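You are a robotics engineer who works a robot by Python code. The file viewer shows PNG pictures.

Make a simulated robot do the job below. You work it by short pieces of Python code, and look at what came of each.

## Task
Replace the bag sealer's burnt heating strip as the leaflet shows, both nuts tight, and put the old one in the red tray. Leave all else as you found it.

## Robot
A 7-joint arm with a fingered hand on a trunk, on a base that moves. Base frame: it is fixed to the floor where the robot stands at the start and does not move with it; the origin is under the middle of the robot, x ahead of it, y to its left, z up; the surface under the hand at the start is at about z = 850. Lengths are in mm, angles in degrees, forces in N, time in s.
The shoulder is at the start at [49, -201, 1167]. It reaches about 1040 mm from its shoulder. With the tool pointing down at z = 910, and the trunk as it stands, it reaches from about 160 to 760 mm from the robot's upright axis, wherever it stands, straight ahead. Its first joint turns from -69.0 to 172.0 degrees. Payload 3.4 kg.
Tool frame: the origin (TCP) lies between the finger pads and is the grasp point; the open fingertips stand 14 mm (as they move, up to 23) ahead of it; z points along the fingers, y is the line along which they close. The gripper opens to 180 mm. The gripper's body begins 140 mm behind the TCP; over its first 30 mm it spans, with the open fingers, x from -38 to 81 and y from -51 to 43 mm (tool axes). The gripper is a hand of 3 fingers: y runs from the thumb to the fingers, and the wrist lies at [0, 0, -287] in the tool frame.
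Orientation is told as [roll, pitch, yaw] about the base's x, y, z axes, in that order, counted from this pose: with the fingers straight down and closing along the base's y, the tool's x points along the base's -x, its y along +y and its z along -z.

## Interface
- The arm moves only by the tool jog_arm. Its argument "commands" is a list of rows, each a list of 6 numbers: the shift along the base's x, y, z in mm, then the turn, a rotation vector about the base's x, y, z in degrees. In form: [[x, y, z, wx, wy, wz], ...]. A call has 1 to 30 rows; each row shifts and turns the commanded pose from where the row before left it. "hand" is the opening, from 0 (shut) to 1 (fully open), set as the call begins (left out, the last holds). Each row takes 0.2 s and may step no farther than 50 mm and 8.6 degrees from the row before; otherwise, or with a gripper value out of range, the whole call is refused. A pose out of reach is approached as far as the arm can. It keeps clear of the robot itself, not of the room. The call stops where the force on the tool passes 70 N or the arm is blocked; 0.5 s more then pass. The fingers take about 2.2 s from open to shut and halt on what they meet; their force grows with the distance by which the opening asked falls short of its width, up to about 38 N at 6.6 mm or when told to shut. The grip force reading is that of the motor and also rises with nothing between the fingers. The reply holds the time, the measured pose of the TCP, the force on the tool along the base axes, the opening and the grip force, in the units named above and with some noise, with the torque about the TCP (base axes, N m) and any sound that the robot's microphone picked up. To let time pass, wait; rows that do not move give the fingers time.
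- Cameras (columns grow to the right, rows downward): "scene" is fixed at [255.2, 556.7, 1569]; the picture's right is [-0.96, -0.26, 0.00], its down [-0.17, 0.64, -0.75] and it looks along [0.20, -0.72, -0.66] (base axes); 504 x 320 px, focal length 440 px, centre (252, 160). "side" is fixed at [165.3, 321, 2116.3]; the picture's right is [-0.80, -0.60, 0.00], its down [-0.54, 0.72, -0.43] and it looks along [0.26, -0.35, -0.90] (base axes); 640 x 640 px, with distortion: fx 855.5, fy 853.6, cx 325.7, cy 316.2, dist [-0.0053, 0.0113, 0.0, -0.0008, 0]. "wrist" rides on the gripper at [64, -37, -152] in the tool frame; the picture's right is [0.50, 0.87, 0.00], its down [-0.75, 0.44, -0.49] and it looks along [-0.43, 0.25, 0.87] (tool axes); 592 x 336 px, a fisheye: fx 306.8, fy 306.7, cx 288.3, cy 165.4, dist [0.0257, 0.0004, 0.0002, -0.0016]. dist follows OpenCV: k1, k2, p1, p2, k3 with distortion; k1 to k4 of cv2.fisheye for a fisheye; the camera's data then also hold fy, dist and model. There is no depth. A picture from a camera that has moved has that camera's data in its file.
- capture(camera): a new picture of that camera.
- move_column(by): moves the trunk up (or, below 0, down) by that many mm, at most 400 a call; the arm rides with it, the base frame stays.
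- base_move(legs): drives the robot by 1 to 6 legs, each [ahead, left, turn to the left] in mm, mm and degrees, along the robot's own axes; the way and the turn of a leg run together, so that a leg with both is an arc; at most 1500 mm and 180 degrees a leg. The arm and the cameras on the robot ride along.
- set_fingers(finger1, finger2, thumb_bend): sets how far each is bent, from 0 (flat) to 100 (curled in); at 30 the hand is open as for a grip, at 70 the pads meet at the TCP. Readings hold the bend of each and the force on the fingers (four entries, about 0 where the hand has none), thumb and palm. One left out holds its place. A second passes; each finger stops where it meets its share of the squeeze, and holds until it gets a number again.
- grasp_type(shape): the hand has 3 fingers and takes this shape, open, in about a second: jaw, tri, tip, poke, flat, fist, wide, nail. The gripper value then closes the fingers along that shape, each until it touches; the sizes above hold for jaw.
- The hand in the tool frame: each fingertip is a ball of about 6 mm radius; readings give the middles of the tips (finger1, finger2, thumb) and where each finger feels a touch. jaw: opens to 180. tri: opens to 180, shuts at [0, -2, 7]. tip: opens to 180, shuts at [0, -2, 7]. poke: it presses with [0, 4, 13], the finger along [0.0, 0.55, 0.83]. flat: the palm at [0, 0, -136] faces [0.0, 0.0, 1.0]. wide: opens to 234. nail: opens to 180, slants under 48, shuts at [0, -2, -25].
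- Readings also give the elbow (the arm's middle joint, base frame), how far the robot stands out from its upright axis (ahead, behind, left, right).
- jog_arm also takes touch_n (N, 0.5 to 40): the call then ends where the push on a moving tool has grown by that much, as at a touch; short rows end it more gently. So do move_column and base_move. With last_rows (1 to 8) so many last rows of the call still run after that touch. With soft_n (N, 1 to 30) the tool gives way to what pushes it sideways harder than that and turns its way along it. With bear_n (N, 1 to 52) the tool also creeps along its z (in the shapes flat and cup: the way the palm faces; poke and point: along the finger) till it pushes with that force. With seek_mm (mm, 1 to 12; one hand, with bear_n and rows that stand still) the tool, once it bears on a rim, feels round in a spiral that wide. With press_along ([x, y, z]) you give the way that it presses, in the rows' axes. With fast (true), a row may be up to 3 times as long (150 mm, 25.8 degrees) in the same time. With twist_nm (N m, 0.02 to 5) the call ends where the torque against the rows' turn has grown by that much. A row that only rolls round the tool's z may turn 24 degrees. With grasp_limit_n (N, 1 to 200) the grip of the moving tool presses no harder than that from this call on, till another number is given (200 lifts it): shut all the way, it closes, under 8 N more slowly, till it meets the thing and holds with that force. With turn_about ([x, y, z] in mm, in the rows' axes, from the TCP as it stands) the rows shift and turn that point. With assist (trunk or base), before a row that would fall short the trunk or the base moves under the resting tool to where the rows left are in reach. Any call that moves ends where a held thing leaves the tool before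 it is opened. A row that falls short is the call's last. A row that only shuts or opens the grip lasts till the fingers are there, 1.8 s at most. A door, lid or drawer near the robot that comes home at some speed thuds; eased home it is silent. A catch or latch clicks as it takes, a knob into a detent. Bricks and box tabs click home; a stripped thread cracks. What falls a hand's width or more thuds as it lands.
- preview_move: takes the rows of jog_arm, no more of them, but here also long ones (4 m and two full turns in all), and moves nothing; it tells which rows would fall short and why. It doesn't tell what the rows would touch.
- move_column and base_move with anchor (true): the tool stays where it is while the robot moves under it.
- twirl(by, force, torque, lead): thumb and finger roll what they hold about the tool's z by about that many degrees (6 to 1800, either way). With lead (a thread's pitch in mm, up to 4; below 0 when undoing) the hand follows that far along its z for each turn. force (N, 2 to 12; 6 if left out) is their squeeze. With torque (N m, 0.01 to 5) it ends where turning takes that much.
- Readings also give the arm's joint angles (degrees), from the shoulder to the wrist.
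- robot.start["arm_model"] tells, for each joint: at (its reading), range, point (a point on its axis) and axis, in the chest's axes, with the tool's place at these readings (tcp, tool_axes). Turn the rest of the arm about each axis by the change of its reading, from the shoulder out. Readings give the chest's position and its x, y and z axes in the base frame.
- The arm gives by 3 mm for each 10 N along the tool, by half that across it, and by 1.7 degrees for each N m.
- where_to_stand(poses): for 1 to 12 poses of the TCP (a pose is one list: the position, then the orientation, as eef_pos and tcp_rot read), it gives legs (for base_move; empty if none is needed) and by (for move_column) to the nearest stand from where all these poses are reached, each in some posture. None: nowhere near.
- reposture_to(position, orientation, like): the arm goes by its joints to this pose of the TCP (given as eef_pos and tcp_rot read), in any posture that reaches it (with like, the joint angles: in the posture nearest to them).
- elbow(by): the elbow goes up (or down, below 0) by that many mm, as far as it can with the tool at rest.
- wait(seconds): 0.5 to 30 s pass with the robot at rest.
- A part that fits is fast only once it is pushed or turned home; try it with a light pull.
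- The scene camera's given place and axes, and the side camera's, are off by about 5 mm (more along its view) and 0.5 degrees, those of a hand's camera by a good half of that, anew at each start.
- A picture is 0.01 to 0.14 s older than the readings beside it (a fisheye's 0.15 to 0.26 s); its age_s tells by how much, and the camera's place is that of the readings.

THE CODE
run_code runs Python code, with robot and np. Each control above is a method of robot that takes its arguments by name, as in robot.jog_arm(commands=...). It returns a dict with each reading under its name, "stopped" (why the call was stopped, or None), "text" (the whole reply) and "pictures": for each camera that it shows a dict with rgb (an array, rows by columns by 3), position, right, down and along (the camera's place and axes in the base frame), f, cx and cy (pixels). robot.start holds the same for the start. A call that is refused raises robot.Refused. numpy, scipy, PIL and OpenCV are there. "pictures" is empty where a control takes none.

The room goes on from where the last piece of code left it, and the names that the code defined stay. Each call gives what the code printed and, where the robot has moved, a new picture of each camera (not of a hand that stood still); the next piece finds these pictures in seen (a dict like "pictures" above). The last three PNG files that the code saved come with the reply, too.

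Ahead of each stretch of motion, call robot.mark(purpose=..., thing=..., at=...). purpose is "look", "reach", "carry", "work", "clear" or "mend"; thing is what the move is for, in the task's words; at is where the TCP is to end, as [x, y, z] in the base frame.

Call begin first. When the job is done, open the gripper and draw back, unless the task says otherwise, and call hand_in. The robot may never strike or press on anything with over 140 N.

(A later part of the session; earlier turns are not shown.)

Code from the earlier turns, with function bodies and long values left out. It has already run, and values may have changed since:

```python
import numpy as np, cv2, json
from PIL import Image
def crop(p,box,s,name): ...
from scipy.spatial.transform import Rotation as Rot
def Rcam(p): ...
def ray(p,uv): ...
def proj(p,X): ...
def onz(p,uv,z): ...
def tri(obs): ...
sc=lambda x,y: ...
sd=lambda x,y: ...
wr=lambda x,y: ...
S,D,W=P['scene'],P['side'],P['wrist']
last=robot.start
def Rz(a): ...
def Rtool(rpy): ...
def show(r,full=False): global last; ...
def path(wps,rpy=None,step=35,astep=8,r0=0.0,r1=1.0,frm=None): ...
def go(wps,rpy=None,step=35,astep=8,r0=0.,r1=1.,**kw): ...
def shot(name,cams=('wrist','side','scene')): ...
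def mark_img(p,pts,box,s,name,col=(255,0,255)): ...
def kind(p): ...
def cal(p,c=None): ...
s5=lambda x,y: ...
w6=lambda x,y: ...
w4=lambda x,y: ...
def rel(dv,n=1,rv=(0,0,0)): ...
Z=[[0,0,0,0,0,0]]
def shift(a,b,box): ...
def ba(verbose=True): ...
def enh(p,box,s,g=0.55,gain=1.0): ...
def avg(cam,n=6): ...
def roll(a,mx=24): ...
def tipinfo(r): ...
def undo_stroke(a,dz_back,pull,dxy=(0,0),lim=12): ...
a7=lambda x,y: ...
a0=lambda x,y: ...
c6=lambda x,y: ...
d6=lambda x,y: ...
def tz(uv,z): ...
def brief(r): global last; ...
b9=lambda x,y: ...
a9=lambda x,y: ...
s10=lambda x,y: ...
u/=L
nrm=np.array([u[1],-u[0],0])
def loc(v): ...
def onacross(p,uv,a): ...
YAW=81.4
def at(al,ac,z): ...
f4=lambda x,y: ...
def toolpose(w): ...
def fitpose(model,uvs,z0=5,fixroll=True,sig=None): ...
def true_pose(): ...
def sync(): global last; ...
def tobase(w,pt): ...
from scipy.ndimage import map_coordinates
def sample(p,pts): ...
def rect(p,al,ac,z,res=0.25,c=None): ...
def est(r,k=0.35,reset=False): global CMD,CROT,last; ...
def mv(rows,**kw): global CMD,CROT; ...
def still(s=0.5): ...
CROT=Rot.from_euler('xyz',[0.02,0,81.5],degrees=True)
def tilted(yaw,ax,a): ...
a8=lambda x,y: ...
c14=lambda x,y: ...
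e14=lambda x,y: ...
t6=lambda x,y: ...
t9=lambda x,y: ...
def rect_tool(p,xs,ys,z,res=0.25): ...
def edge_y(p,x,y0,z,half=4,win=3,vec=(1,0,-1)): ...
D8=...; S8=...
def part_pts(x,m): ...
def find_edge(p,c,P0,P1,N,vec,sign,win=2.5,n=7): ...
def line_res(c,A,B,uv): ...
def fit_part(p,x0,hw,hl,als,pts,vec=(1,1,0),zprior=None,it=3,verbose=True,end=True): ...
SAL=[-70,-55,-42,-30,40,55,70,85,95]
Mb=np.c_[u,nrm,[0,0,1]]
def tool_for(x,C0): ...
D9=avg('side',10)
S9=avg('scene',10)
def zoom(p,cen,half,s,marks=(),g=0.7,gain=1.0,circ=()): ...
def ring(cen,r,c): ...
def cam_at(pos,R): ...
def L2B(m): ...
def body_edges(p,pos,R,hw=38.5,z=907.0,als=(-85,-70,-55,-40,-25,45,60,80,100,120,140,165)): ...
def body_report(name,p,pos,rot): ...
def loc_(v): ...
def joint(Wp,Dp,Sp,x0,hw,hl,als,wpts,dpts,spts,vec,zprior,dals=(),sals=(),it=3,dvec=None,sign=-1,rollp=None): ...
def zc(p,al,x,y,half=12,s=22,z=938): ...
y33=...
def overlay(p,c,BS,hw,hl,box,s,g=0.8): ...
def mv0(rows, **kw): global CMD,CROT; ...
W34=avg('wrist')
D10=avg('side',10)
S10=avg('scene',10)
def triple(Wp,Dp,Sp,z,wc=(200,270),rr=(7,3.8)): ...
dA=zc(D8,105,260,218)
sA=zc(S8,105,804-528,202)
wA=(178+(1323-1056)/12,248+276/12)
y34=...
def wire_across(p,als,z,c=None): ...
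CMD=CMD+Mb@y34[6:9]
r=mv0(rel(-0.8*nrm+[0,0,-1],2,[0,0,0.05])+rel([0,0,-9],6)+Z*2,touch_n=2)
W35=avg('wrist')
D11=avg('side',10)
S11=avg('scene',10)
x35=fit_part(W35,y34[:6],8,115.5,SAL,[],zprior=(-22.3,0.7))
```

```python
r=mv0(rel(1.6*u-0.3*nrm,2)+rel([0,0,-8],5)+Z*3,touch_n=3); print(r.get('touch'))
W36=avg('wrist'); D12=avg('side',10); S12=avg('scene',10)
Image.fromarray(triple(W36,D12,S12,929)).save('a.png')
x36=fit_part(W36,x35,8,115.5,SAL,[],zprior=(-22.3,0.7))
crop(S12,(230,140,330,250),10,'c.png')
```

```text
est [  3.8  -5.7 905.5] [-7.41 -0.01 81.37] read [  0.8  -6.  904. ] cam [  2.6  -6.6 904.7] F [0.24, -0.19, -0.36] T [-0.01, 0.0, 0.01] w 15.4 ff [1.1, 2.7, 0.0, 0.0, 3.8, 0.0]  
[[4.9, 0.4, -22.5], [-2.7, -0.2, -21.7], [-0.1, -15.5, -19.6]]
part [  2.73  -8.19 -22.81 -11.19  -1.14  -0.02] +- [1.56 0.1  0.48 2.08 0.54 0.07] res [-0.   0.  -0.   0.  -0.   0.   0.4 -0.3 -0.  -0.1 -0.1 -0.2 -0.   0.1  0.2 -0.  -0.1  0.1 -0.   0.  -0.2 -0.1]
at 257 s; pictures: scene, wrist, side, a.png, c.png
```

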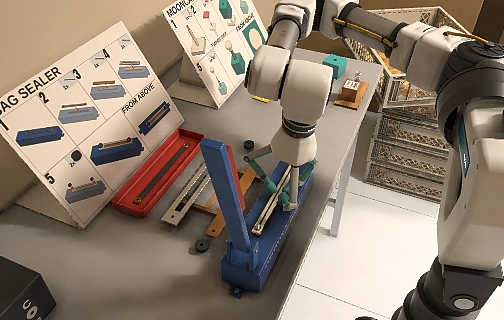

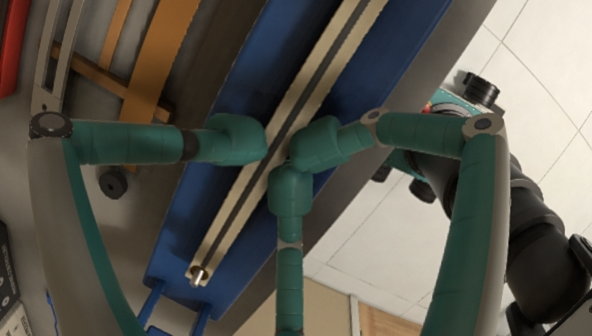

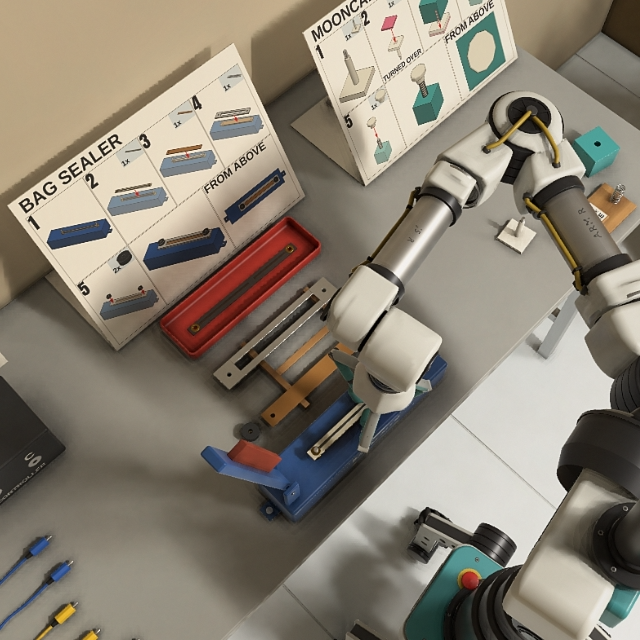

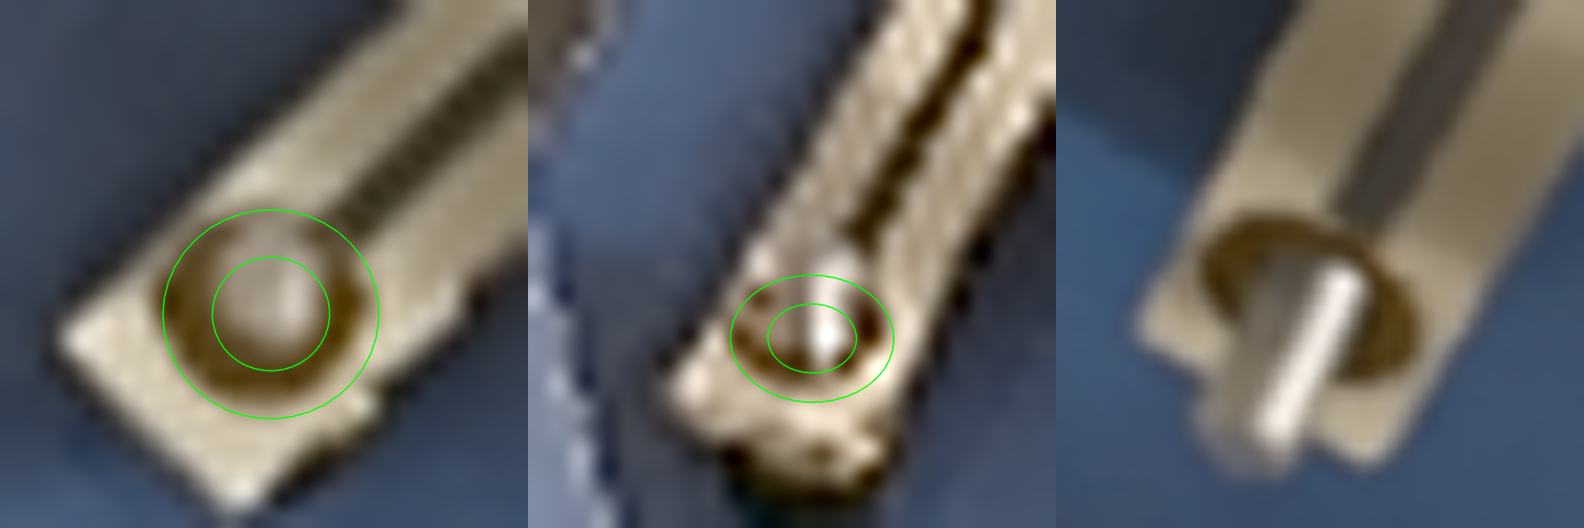

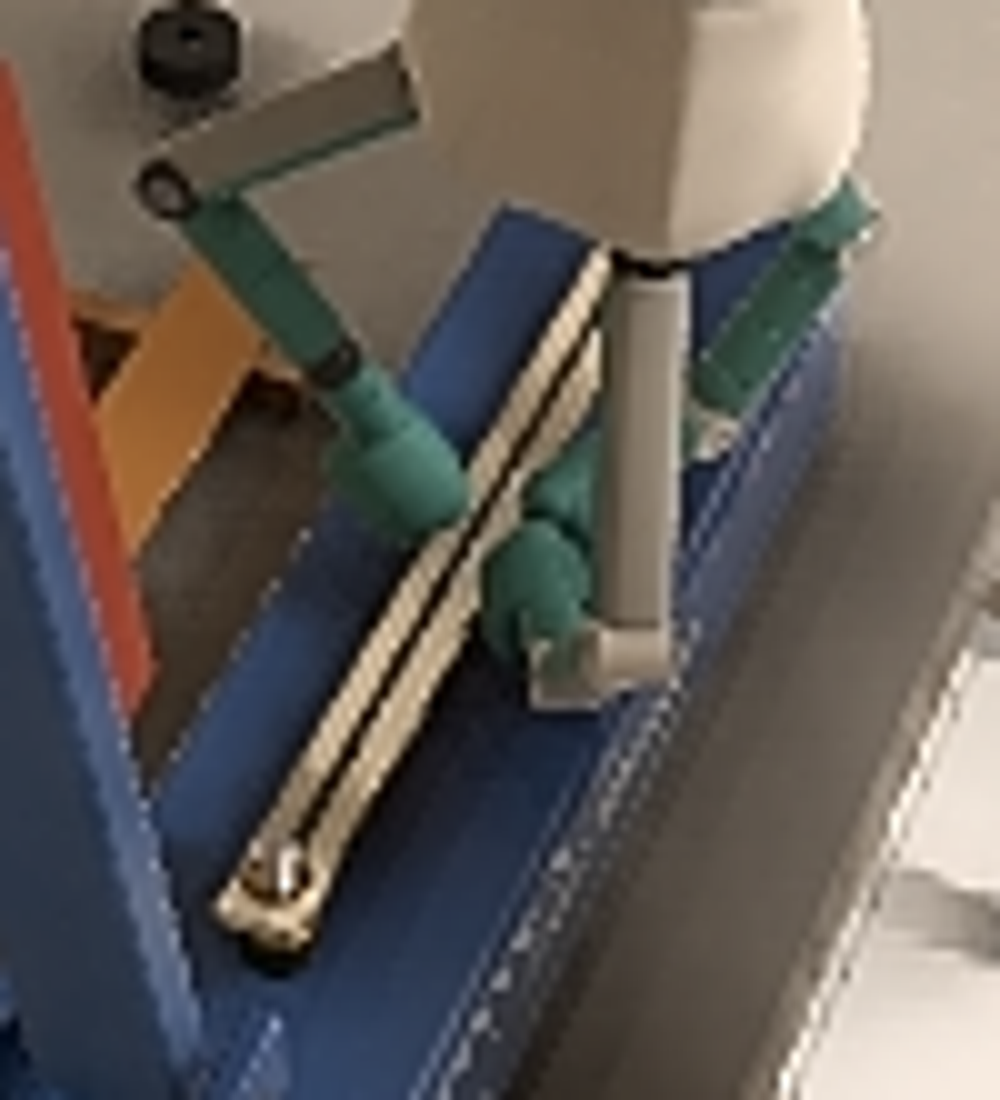

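```python
r=mv0(rel([0,0,-8.5],6),touch_n=2); print(r.get('touch'))
robot.mark(purpose='clear',thing='new heating strip',at=at(2,-5,940).round(1).tolist())
r=mv(Z*4,hand=44/180); print(r['fingertips'])
# where the cover lies on the rest
Dn=avg('side'); 
cA,cB=onz(cal(D),(273.4,414.9),863.6),onz(cal(D),d6(467,167),863.6)
Image.fromarray(np.hstack([zoom(D8,(273,415),12,22,marks=[(273.4,414.9)]),zoom(D8,(368,328),12,22,marks=[d6(467,167)]),zoom(true_pose()[2],(200,270),22,12)])).save('a.png')
print(loc(cA),loc(cB))
```

```text
est [  3.1  -6.3 899.4] [-7.2   0.02 81.16] read [  2.2  -7.  899.7] cam [  4.   -5.6 899.1] F [0.9, -0.1, -0.7] T [0.02, -0.01, -0.01] w 15.4 ff [1.2, 2.9, 0.1, 0.1, 4.6, 0.0] stopped in row 6: the force on the tool changed by as much a 
[[5.6, -0.6, -21.7], [-2.1, 0.2, -20.2], [0.3, -16.0, -18.3]]
  est [  3.2  -6.2 899.4] [-7.19  0.02 81.16] read [  2.7  -6.8 899.7] cam [  4.3  -5.3 899.2] F [-0.15, -0.04, -0.08] T [0.01, -0.02, 0.0] w 43.0 ff [0.0, 0.0, 0.0, 0.0, 0.0, 0.1]  
[[24.4, 14.4, -24.5], [-23.7, 13.9, -23.7], [0.1, -28.5, -24.9]]
[ 97.6 101.7 863.6] [-111.3  101.5  863.6]
at 260 s; pictures: scene, wrist, side, a.png
```

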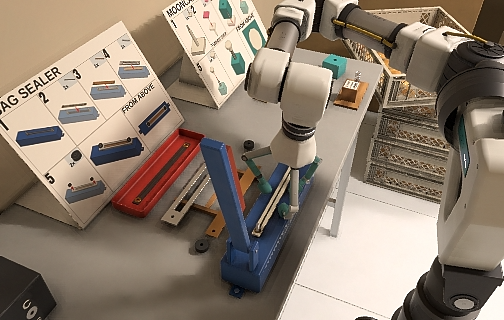

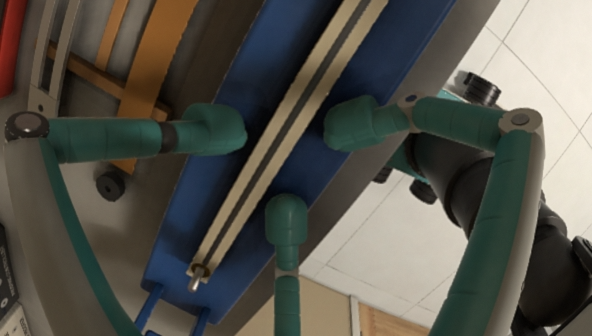

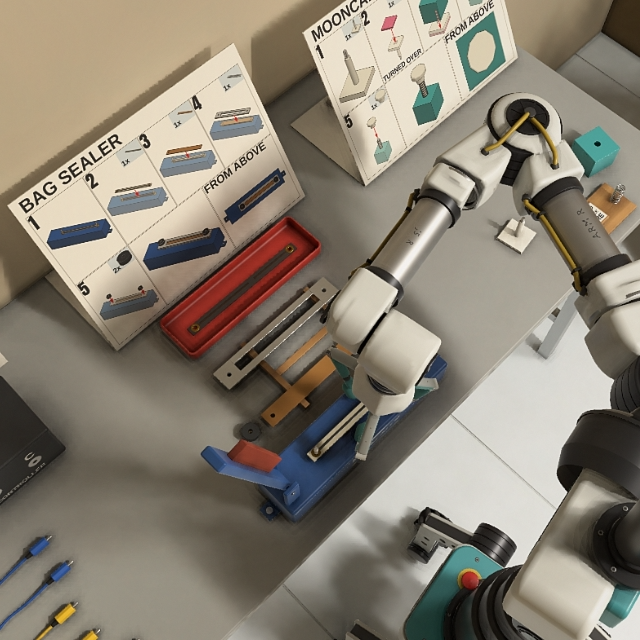

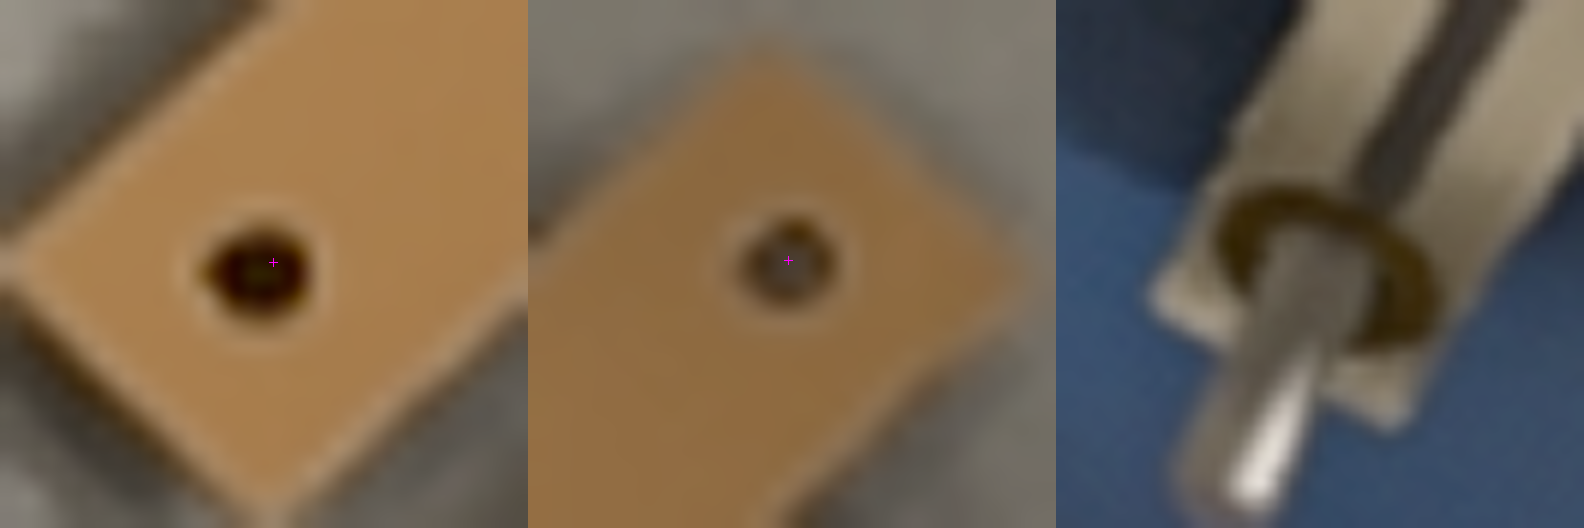

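```python
G=at(-6.2,95.9,869.7)
robot.mark(purpose='reach',thing='brown cover',at=G.round(1).tolist())
r=mv(path([at(3,-5,935),at(-6.2,95.9,952)],[0,0,YAW-0.1],step=26,r0=0.25))
r=robot.grasp_type(shape='tip'); est(r,k=0)
D13=avg('side',10); S13=avg('scene',10)
r=mv(path([at(-6.2,95.9,935)],step=3)+Z,hand=0.31); print(r['fingertips'])
crop(D13,(290,300,470,480),6,'b.png')
```

```text
est [ -6.4  95.5 951.9] [-0.03 -0.07 81.41] read [ -6.7  94.7 951.6] cam [ -7.   94.7 951.9] F [0.2, 0.4, -0.8] T [-0.03, -0.03, 0.03] w 43.0 ff [0.0, 0.1, 0.1, 0.1, 0.0, 0.0]  
  est [ -6.4  95.5 951.9] [-0.03 -0.07 81.41] read [ -6.6  94.8 951.5] cam [ -6.8  94.7 951.7] F [-0.3, 0.2, 0.0] T [0.0, -0.01, 0.02] w 179.0 ff [0.1, 0.1, 0.0, 0.1, 0.0, 0.0]  
  est [ -6.4  96.1 935.1] [-0.08 -0.15 81.43] read [ -7.2  96.7 935.3] cam [ -6.4  96.5 935.2] F [0.1, -0.5, -0.2] T [0.01, 0.01, 0.02] w 54.6 ff [0.1, 0.0, 0.1, 0.0, 0.1, 0.0]  
[[28.7, 17.8, 6.3], [-30.1, 17.3, 8.5], [0.0, -33.3, 6.7]]
at 266 s; pictures: scene, wrist, side, b.png
```

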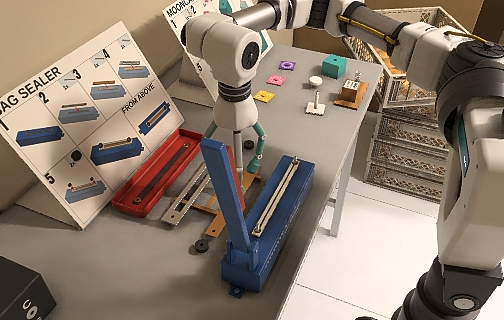

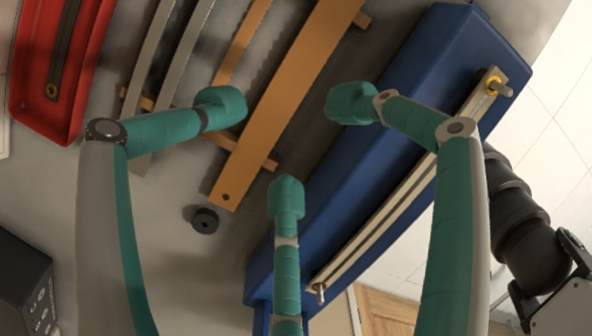

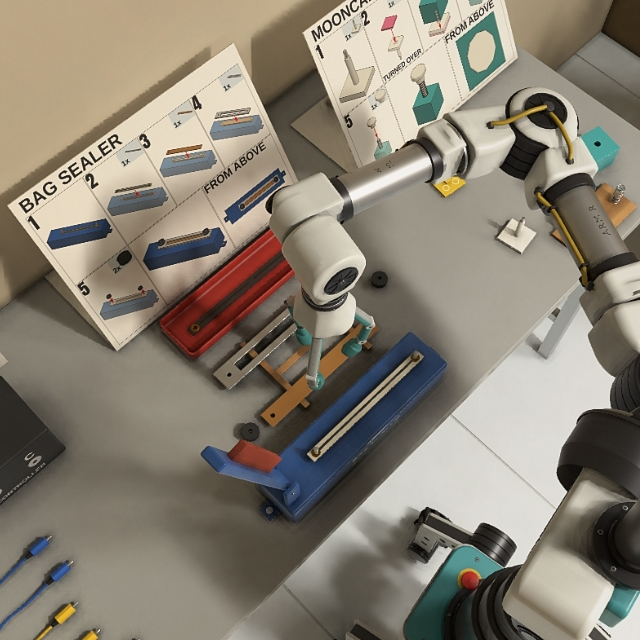

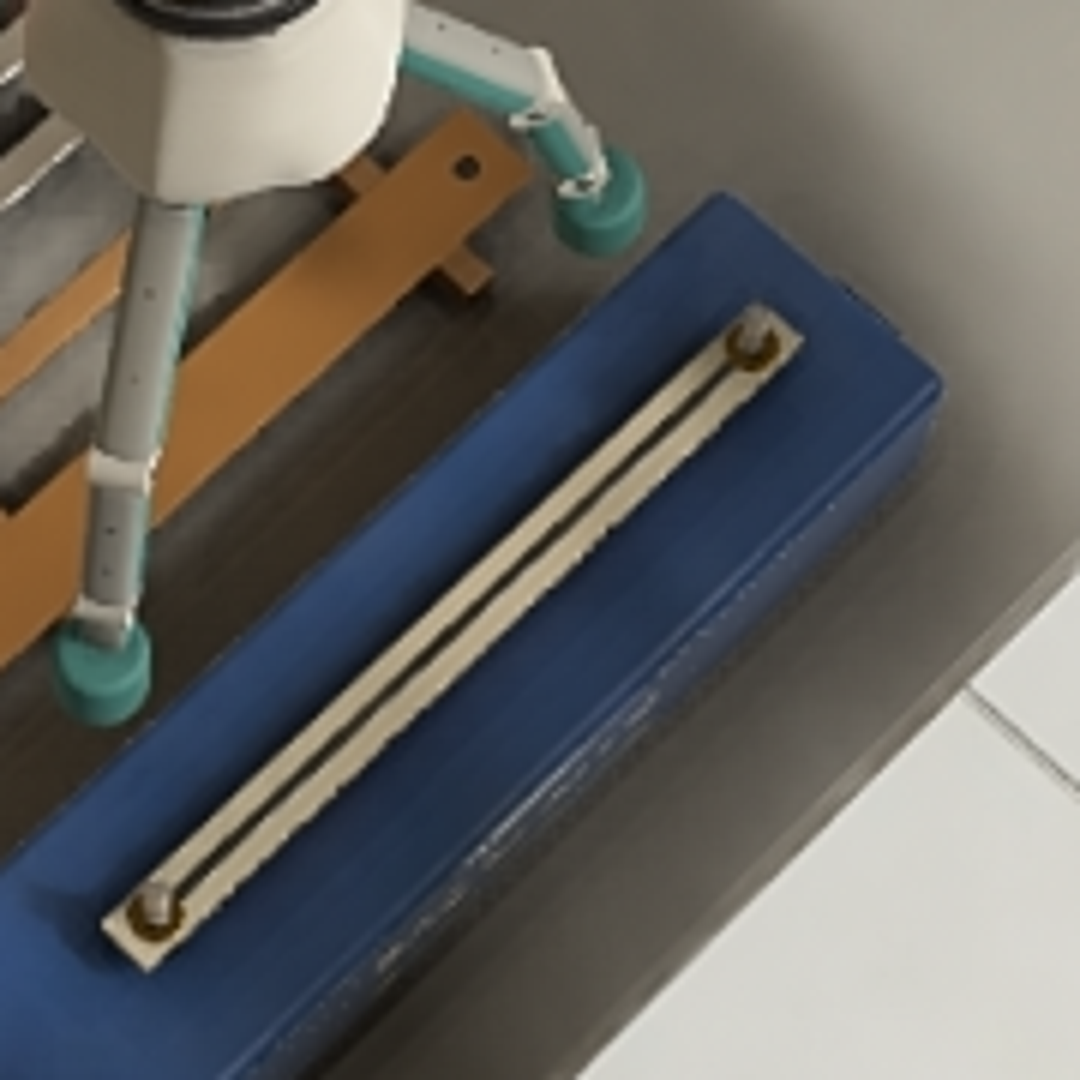

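```python
import inspect
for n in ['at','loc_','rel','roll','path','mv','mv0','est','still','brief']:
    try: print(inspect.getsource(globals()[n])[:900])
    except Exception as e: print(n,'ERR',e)
W=avg('wrist',4); Dn=avg('side',4)
Image.fromarray(enh(W,(0,0,592,336),2,0.8)).save('a.png')
Image.fromarray(enh(Dn,(150,200,520,520),3,0.8)).save('b.png')
```

```text
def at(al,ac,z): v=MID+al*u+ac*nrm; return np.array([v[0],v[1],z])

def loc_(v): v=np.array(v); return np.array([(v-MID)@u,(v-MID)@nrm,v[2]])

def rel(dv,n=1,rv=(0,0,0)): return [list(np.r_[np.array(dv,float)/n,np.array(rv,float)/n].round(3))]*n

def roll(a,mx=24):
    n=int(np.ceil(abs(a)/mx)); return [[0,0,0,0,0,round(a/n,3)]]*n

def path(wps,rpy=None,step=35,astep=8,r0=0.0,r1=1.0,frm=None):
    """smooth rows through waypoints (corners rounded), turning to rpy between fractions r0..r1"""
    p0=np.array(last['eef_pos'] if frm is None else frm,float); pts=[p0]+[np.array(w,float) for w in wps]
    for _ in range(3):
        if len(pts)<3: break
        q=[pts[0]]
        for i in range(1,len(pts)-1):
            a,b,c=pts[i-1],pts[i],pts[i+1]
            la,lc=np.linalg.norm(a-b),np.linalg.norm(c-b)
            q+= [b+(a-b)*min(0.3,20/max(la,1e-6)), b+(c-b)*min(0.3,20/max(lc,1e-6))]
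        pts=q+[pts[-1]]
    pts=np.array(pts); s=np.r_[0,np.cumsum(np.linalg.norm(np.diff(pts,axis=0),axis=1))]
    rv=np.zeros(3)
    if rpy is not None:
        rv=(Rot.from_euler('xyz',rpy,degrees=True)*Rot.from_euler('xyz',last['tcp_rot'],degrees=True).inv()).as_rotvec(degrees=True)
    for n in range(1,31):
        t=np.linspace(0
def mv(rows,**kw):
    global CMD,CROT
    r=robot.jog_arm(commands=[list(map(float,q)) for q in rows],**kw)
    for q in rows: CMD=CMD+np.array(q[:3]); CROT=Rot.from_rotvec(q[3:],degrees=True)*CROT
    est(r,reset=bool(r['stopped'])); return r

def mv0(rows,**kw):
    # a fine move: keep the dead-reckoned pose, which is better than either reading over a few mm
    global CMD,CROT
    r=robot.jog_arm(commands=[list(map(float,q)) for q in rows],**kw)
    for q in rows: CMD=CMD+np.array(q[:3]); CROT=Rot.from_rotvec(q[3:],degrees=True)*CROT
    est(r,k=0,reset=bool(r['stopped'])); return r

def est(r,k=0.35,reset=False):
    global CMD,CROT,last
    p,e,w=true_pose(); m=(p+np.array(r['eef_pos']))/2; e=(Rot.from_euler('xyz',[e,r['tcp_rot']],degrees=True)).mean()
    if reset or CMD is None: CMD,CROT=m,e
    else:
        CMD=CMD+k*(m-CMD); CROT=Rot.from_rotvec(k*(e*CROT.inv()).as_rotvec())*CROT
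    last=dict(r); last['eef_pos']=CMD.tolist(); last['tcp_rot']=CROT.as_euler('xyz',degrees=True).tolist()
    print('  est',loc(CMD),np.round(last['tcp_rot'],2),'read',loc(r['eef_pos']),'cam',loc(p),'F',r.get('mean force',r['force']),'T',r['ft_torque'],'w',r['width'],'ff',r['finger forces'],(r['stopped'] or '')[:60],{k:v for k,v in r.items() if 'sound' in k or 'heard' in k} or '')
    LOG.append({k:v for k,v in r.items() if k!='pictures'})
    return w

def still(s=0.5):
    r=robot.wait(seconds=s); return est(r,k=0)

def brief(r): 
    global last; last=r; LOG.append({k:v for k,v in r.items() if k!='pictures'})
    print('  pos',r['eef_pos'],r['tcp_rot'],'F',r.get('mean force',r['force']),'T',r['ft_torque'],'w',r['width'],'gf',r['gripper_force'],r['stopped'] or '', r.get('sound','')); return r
at 266 s; pictures: a.png, b.png
```

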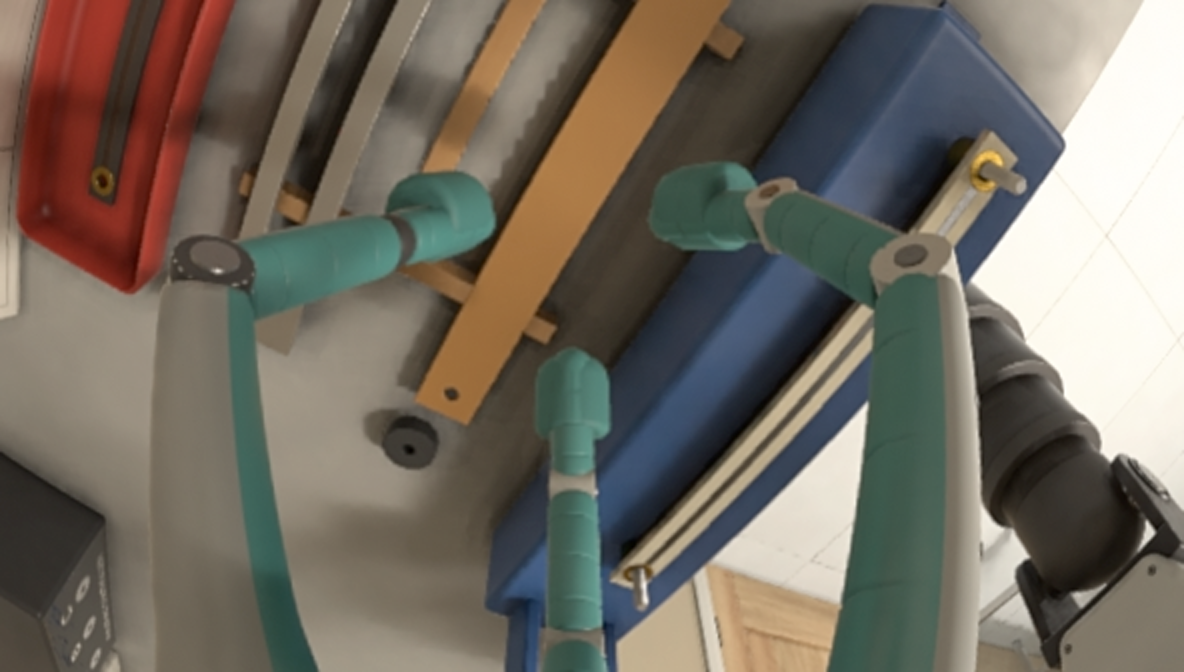

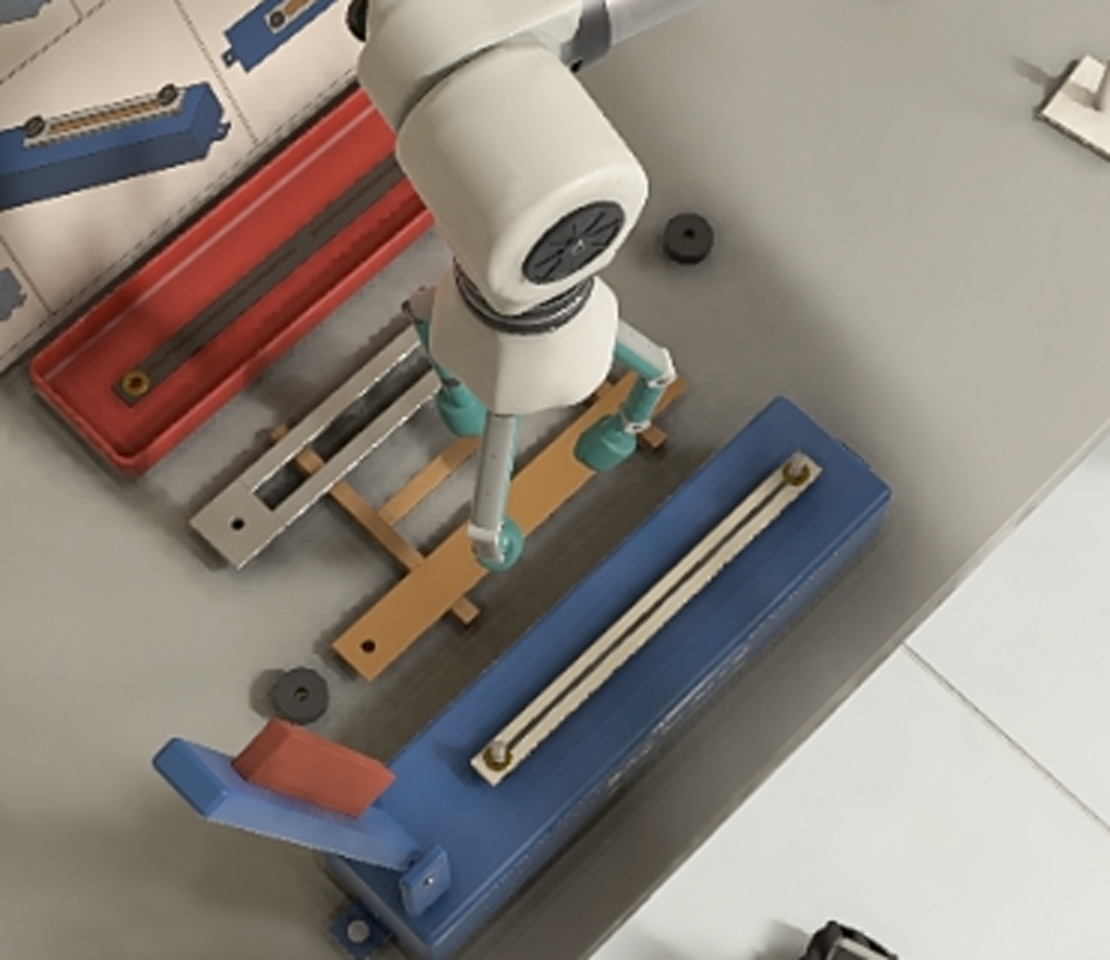

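```python
tgt=at(-6.2,95.9,869.7)
robot.mark(purpose='reach',thing='brown cover',at=[float(v) for v in tgt.round(1)])
r=mv(path([tgt],rpy=[0,0,YAW-0.1],step=22)+Z,touch_n=None) if False else mv(path([tgt],rpy=[0,0,YAW-0.1],step=22)+Z)
r=mv0(Z*15,hand=0,grasp_limit_n=3)
print(r['fingertips'],r['finger forces'],r['width'])
W=still()
W=avg('wrist',4); Dn=avg('side',4)
Image.fromarray(enh(W,(130,0,430,336),4,0.8)).save('a.png')
Image.fromarray(enh(Dn,(200,270,420,460),5,0.8)).save('b.png')
```

```text
est [ -5.8  96.2 869.8] [-0.05 -0.08 81.38] read [ -5.8  96.7 870.6] cam [ -4.3  97.  869.6] F [-0.2, 1.3, 0.3] T [0.0, 0.03, -0.02] w 55.0 ff [0.0, 0.0, 0.1, 0.0, 0.0, 0.0]  
  est [ -5.8  96.2 869.8] [-0.05 -0.08 81.38] read [ -6.3  96.5 870.6] cam [ -4.5  97.6 870.2] F [-0.05, -0.01, 0.13] T [-0.02, 0.01, 0.02] w 34.4 ff [2.7, 2.1, 0.1, 0.1, 4.6, 0.1]  
[[16.5, 11.5, 6.6], [-18.4, 12.5, 6.9], [-0.1, -25.9, 7.0]] [2.7, 2.1, 0.1, 0.1, 4.6, 0.1] 34.4
  est [ -5.8  96.2 869.8] [-0.05 -0.08 81.38] read [ -6.3  96.5 870.6] cam [ -4.5  97.6 870.2] F [-0.21, 0.08, -0.2] T [0.01, 0.04, -0.01] w 34.4 ff [2.6, 2.0, 0.1, 0.0, 4.6, 0.0]
at 271 s; pictures: scene, wrist, side, a.png, b.png
```

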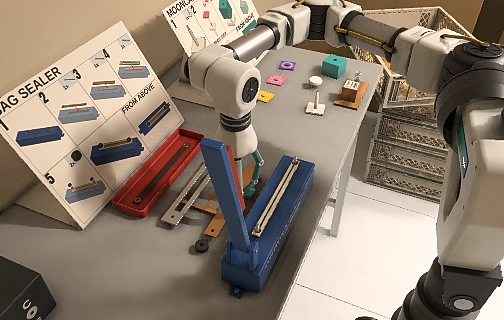

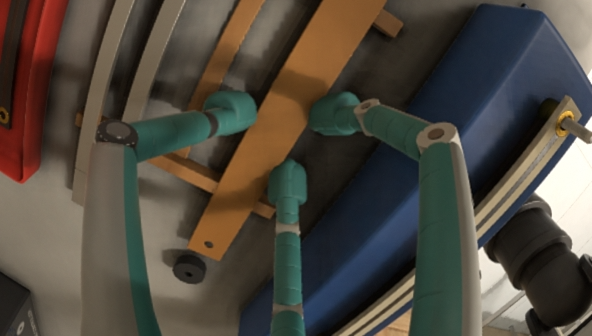

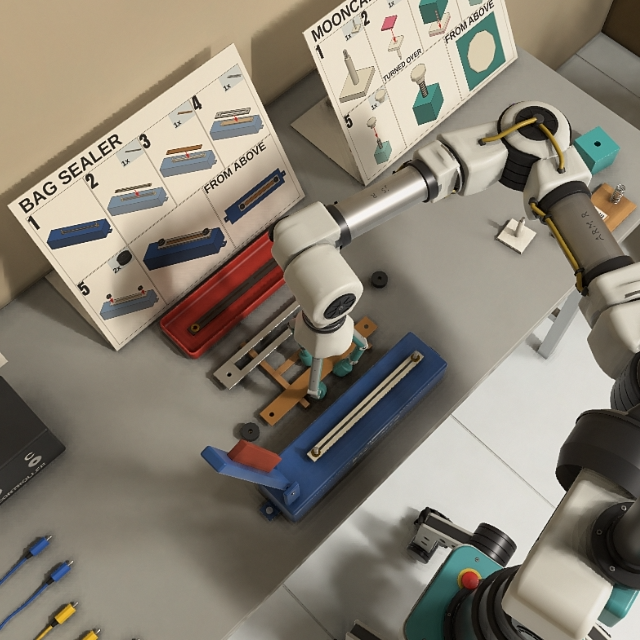

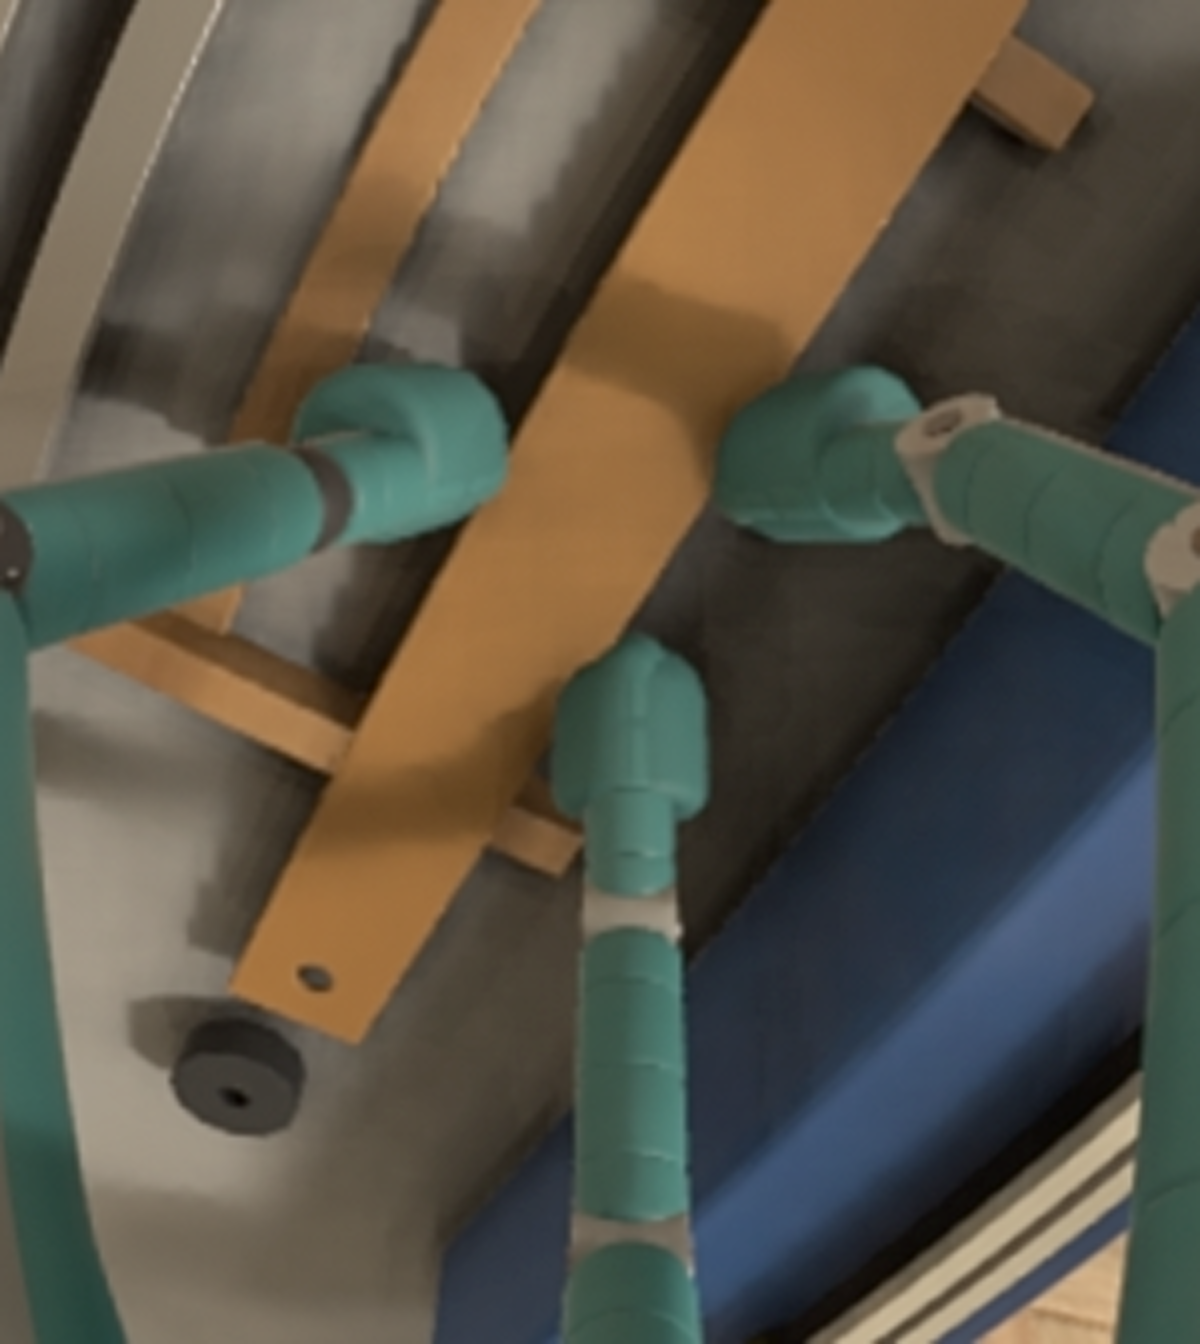

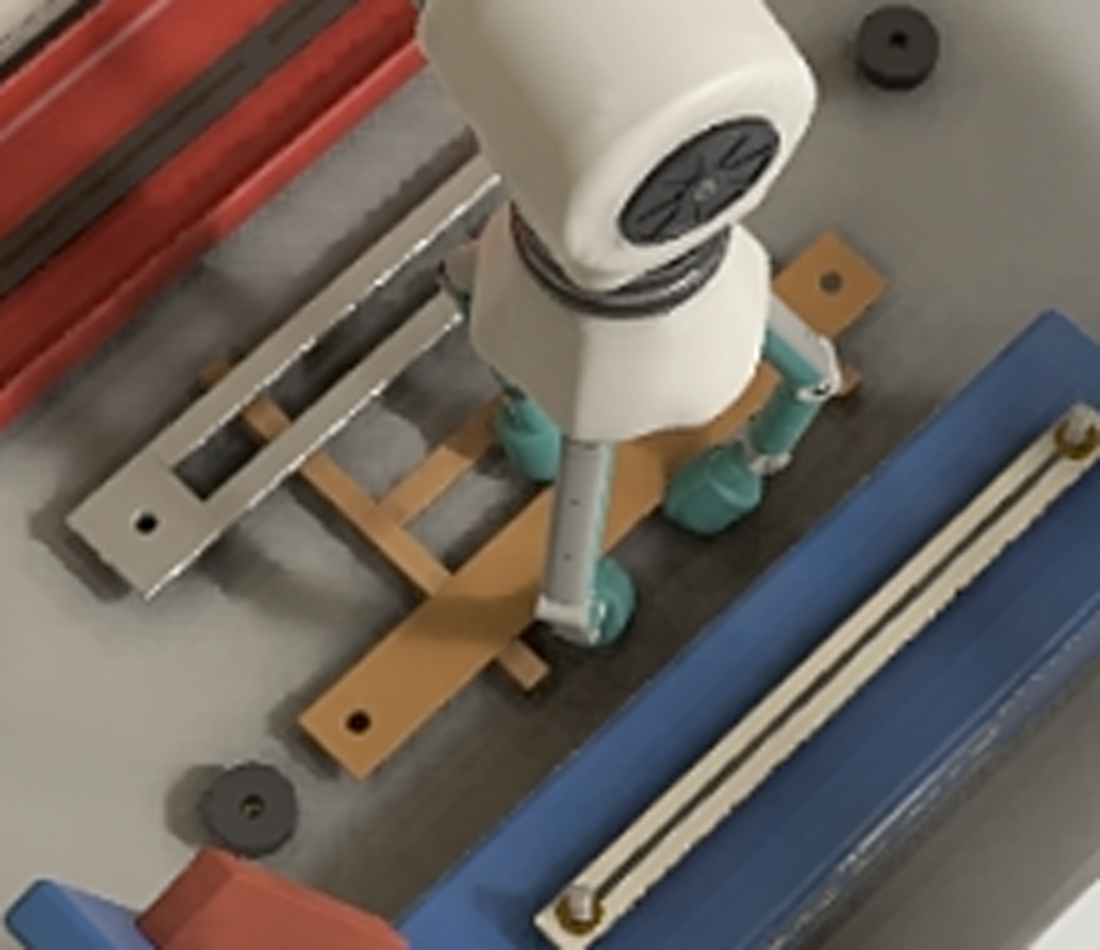

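```python
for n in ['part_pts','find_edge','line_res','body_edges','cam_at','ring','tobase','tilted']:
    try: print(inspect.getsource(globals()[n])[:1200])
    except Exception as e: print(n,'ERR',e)
W14=W; D14=Dn
x=fit_part(W,[0,-6.5,6.1,0,0,0],14,117.5,[-55,-40,-25,45,70,90,105],[((105,0,0),f4(314.5,977),0.3),((117.5,14,0),f4(229,991),0.5),((117.5,-14,0),f4(360,1045),0.5)],vec=(1,0,-1),zprior=(6.2,0.7))
XC0=x
d5=lambda x,y:(x/5+200,y/5+270)
for q in [(357.5,722),(831,282)]: print(loc_(onz(cal(Dn),d5(*q),863.6)))
print('frame hole A',loc_(onz(cal(Dn),d5(146,523),866.6)))
```

```text
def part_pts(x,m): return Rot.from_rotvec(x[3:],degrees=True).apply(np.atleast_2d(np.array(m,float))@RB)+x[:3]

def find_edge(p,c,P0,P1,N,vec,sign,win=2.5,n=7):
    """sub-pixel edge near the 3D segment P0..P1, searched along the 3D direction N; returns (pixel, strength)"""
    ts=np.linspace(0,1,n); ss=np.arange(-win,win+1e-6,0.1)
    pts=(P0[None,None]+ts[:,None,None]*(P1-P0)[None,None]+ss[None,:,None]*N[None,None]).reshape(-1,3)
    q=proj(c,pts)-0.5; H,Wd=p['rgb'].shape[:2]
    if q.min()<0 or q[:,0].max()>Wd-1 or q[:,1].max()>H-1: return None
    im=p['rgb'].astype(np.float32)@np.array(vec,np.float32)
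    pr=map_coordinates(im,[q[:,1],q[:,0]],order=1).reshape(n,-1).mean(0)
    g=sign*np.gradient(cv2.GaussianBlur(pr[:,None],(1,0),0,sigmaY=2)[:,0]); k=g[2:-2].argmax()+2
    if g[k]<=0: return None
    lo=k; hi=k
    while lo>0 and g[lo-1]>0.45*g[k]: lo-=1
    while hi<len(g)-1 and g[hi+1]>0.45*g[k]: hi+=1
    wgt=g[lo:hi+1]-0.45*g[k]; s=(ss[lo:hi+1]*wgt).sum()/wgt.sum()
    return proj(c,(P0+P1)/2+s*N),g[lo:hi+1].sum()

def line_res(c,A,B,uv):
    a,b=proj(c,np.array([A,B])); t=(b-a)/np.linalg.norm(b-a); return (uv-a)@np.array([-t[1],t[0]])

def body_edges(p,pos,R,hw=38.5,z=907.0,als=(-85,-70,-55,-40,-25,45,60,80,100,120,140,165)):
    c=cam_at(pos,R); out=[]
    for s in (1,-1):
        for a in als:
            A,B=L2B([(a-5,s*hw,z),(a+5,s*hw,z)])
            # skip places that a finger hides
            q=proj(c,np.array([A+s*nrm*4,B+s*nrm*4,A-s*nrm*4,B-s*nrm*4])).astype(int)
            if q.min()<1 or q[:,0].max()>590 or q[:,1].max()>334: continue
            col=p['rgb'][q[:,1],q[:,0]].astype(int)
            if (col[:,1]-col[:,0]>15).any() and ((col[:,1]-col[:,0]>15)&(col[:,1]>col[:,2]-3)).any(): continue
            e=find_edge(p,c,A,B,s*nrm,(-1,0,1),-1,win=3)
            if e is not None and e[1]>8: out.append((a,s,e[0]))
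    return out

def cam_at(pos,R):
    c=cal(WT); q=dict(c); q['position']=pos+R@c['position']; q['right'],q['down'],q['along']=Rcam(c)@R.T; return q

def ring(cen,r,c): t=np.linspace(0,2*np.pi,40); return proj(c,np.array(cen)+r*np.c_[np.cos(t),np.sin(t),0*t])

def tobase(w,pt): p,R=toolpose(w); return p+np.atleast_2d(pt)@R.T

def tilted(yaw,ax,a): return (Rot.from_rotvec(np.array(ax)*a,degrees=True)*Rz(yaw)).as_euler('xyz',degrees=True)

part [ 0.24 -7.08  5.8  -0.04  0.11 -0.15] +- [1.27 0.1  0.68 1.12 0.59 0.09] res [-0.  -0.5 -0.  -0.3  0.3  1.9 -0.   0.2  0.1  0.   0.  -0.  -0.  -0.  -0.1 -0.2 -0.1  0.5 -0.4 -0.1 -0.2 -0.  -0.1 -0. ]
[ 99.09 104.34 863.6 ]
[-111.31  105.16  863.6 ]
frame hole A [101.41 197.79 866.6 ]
at 271 s; pictures: none, as the robot has not moved
```

```python
P,E=tool_for(XC0,at(0,0,953)); print(loc_(P),E)
P=at(0.2,-7.1,959.0)
robot.mark(purpose='carry',thing='brown cover',at=[float(v) for v in at(0.2,-7.1,930.1).round(1)])
rows=path([at(-5.8,96,925),at(-2,52,963),P],rpy=[0,0,YAW],step=20)
print(len(rows))
r=mv(rows+Z)
W=still(); W15=avg('wrist',4); D15=avg('side',6); S15=avg('scene',6)
print(r['fingertips'])
Image.fromarray(enh(W15,(130,0,430,336),4,0.8)).save('a.png')
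Image.fromarray(enh(D15,(290,300,470,480),6,0.8)).save('b.png')
Image.fromarray(enh(S15,(220,120,330,260),7,0.8)).save('c.png')
```

```text
[  0.25  -7.08 958.79] [-0.04 -0.11 81.25]
11
  est [ -0.1  -6.7 958.8] [ 0.01  0.1  81.45] read [ -1.   -6.7 958.9] cam [ -0.2  -5.3 958. ] F [1.6, 0.1, 0.3] T [0.0, 0.01, -0.02] w 33.8 ff [2.2, 2.1, 0.1, 0.0, 4.5, 0.0]  
  est [ -0.1  -6.7 958.8] [ 0.01  0.1  81.45] read [ -1.   -6.8 958.9] cam [ -0.2  -5.4 958. ] F [0.02, -0.07, -0.45] T [-0.02, 0.0, -0.03] w 33.8 ff [2.3, 2.1, 0.0, 0.0, 4.5, 0.1]  
[[16.5, 11.5, 6.6], [-18.8, 11.4, 8.0], [-0.1, -25.9, 7.0]]
at 275 s; pictures: scene, wrist, side, a.png, b.png, c.png
```

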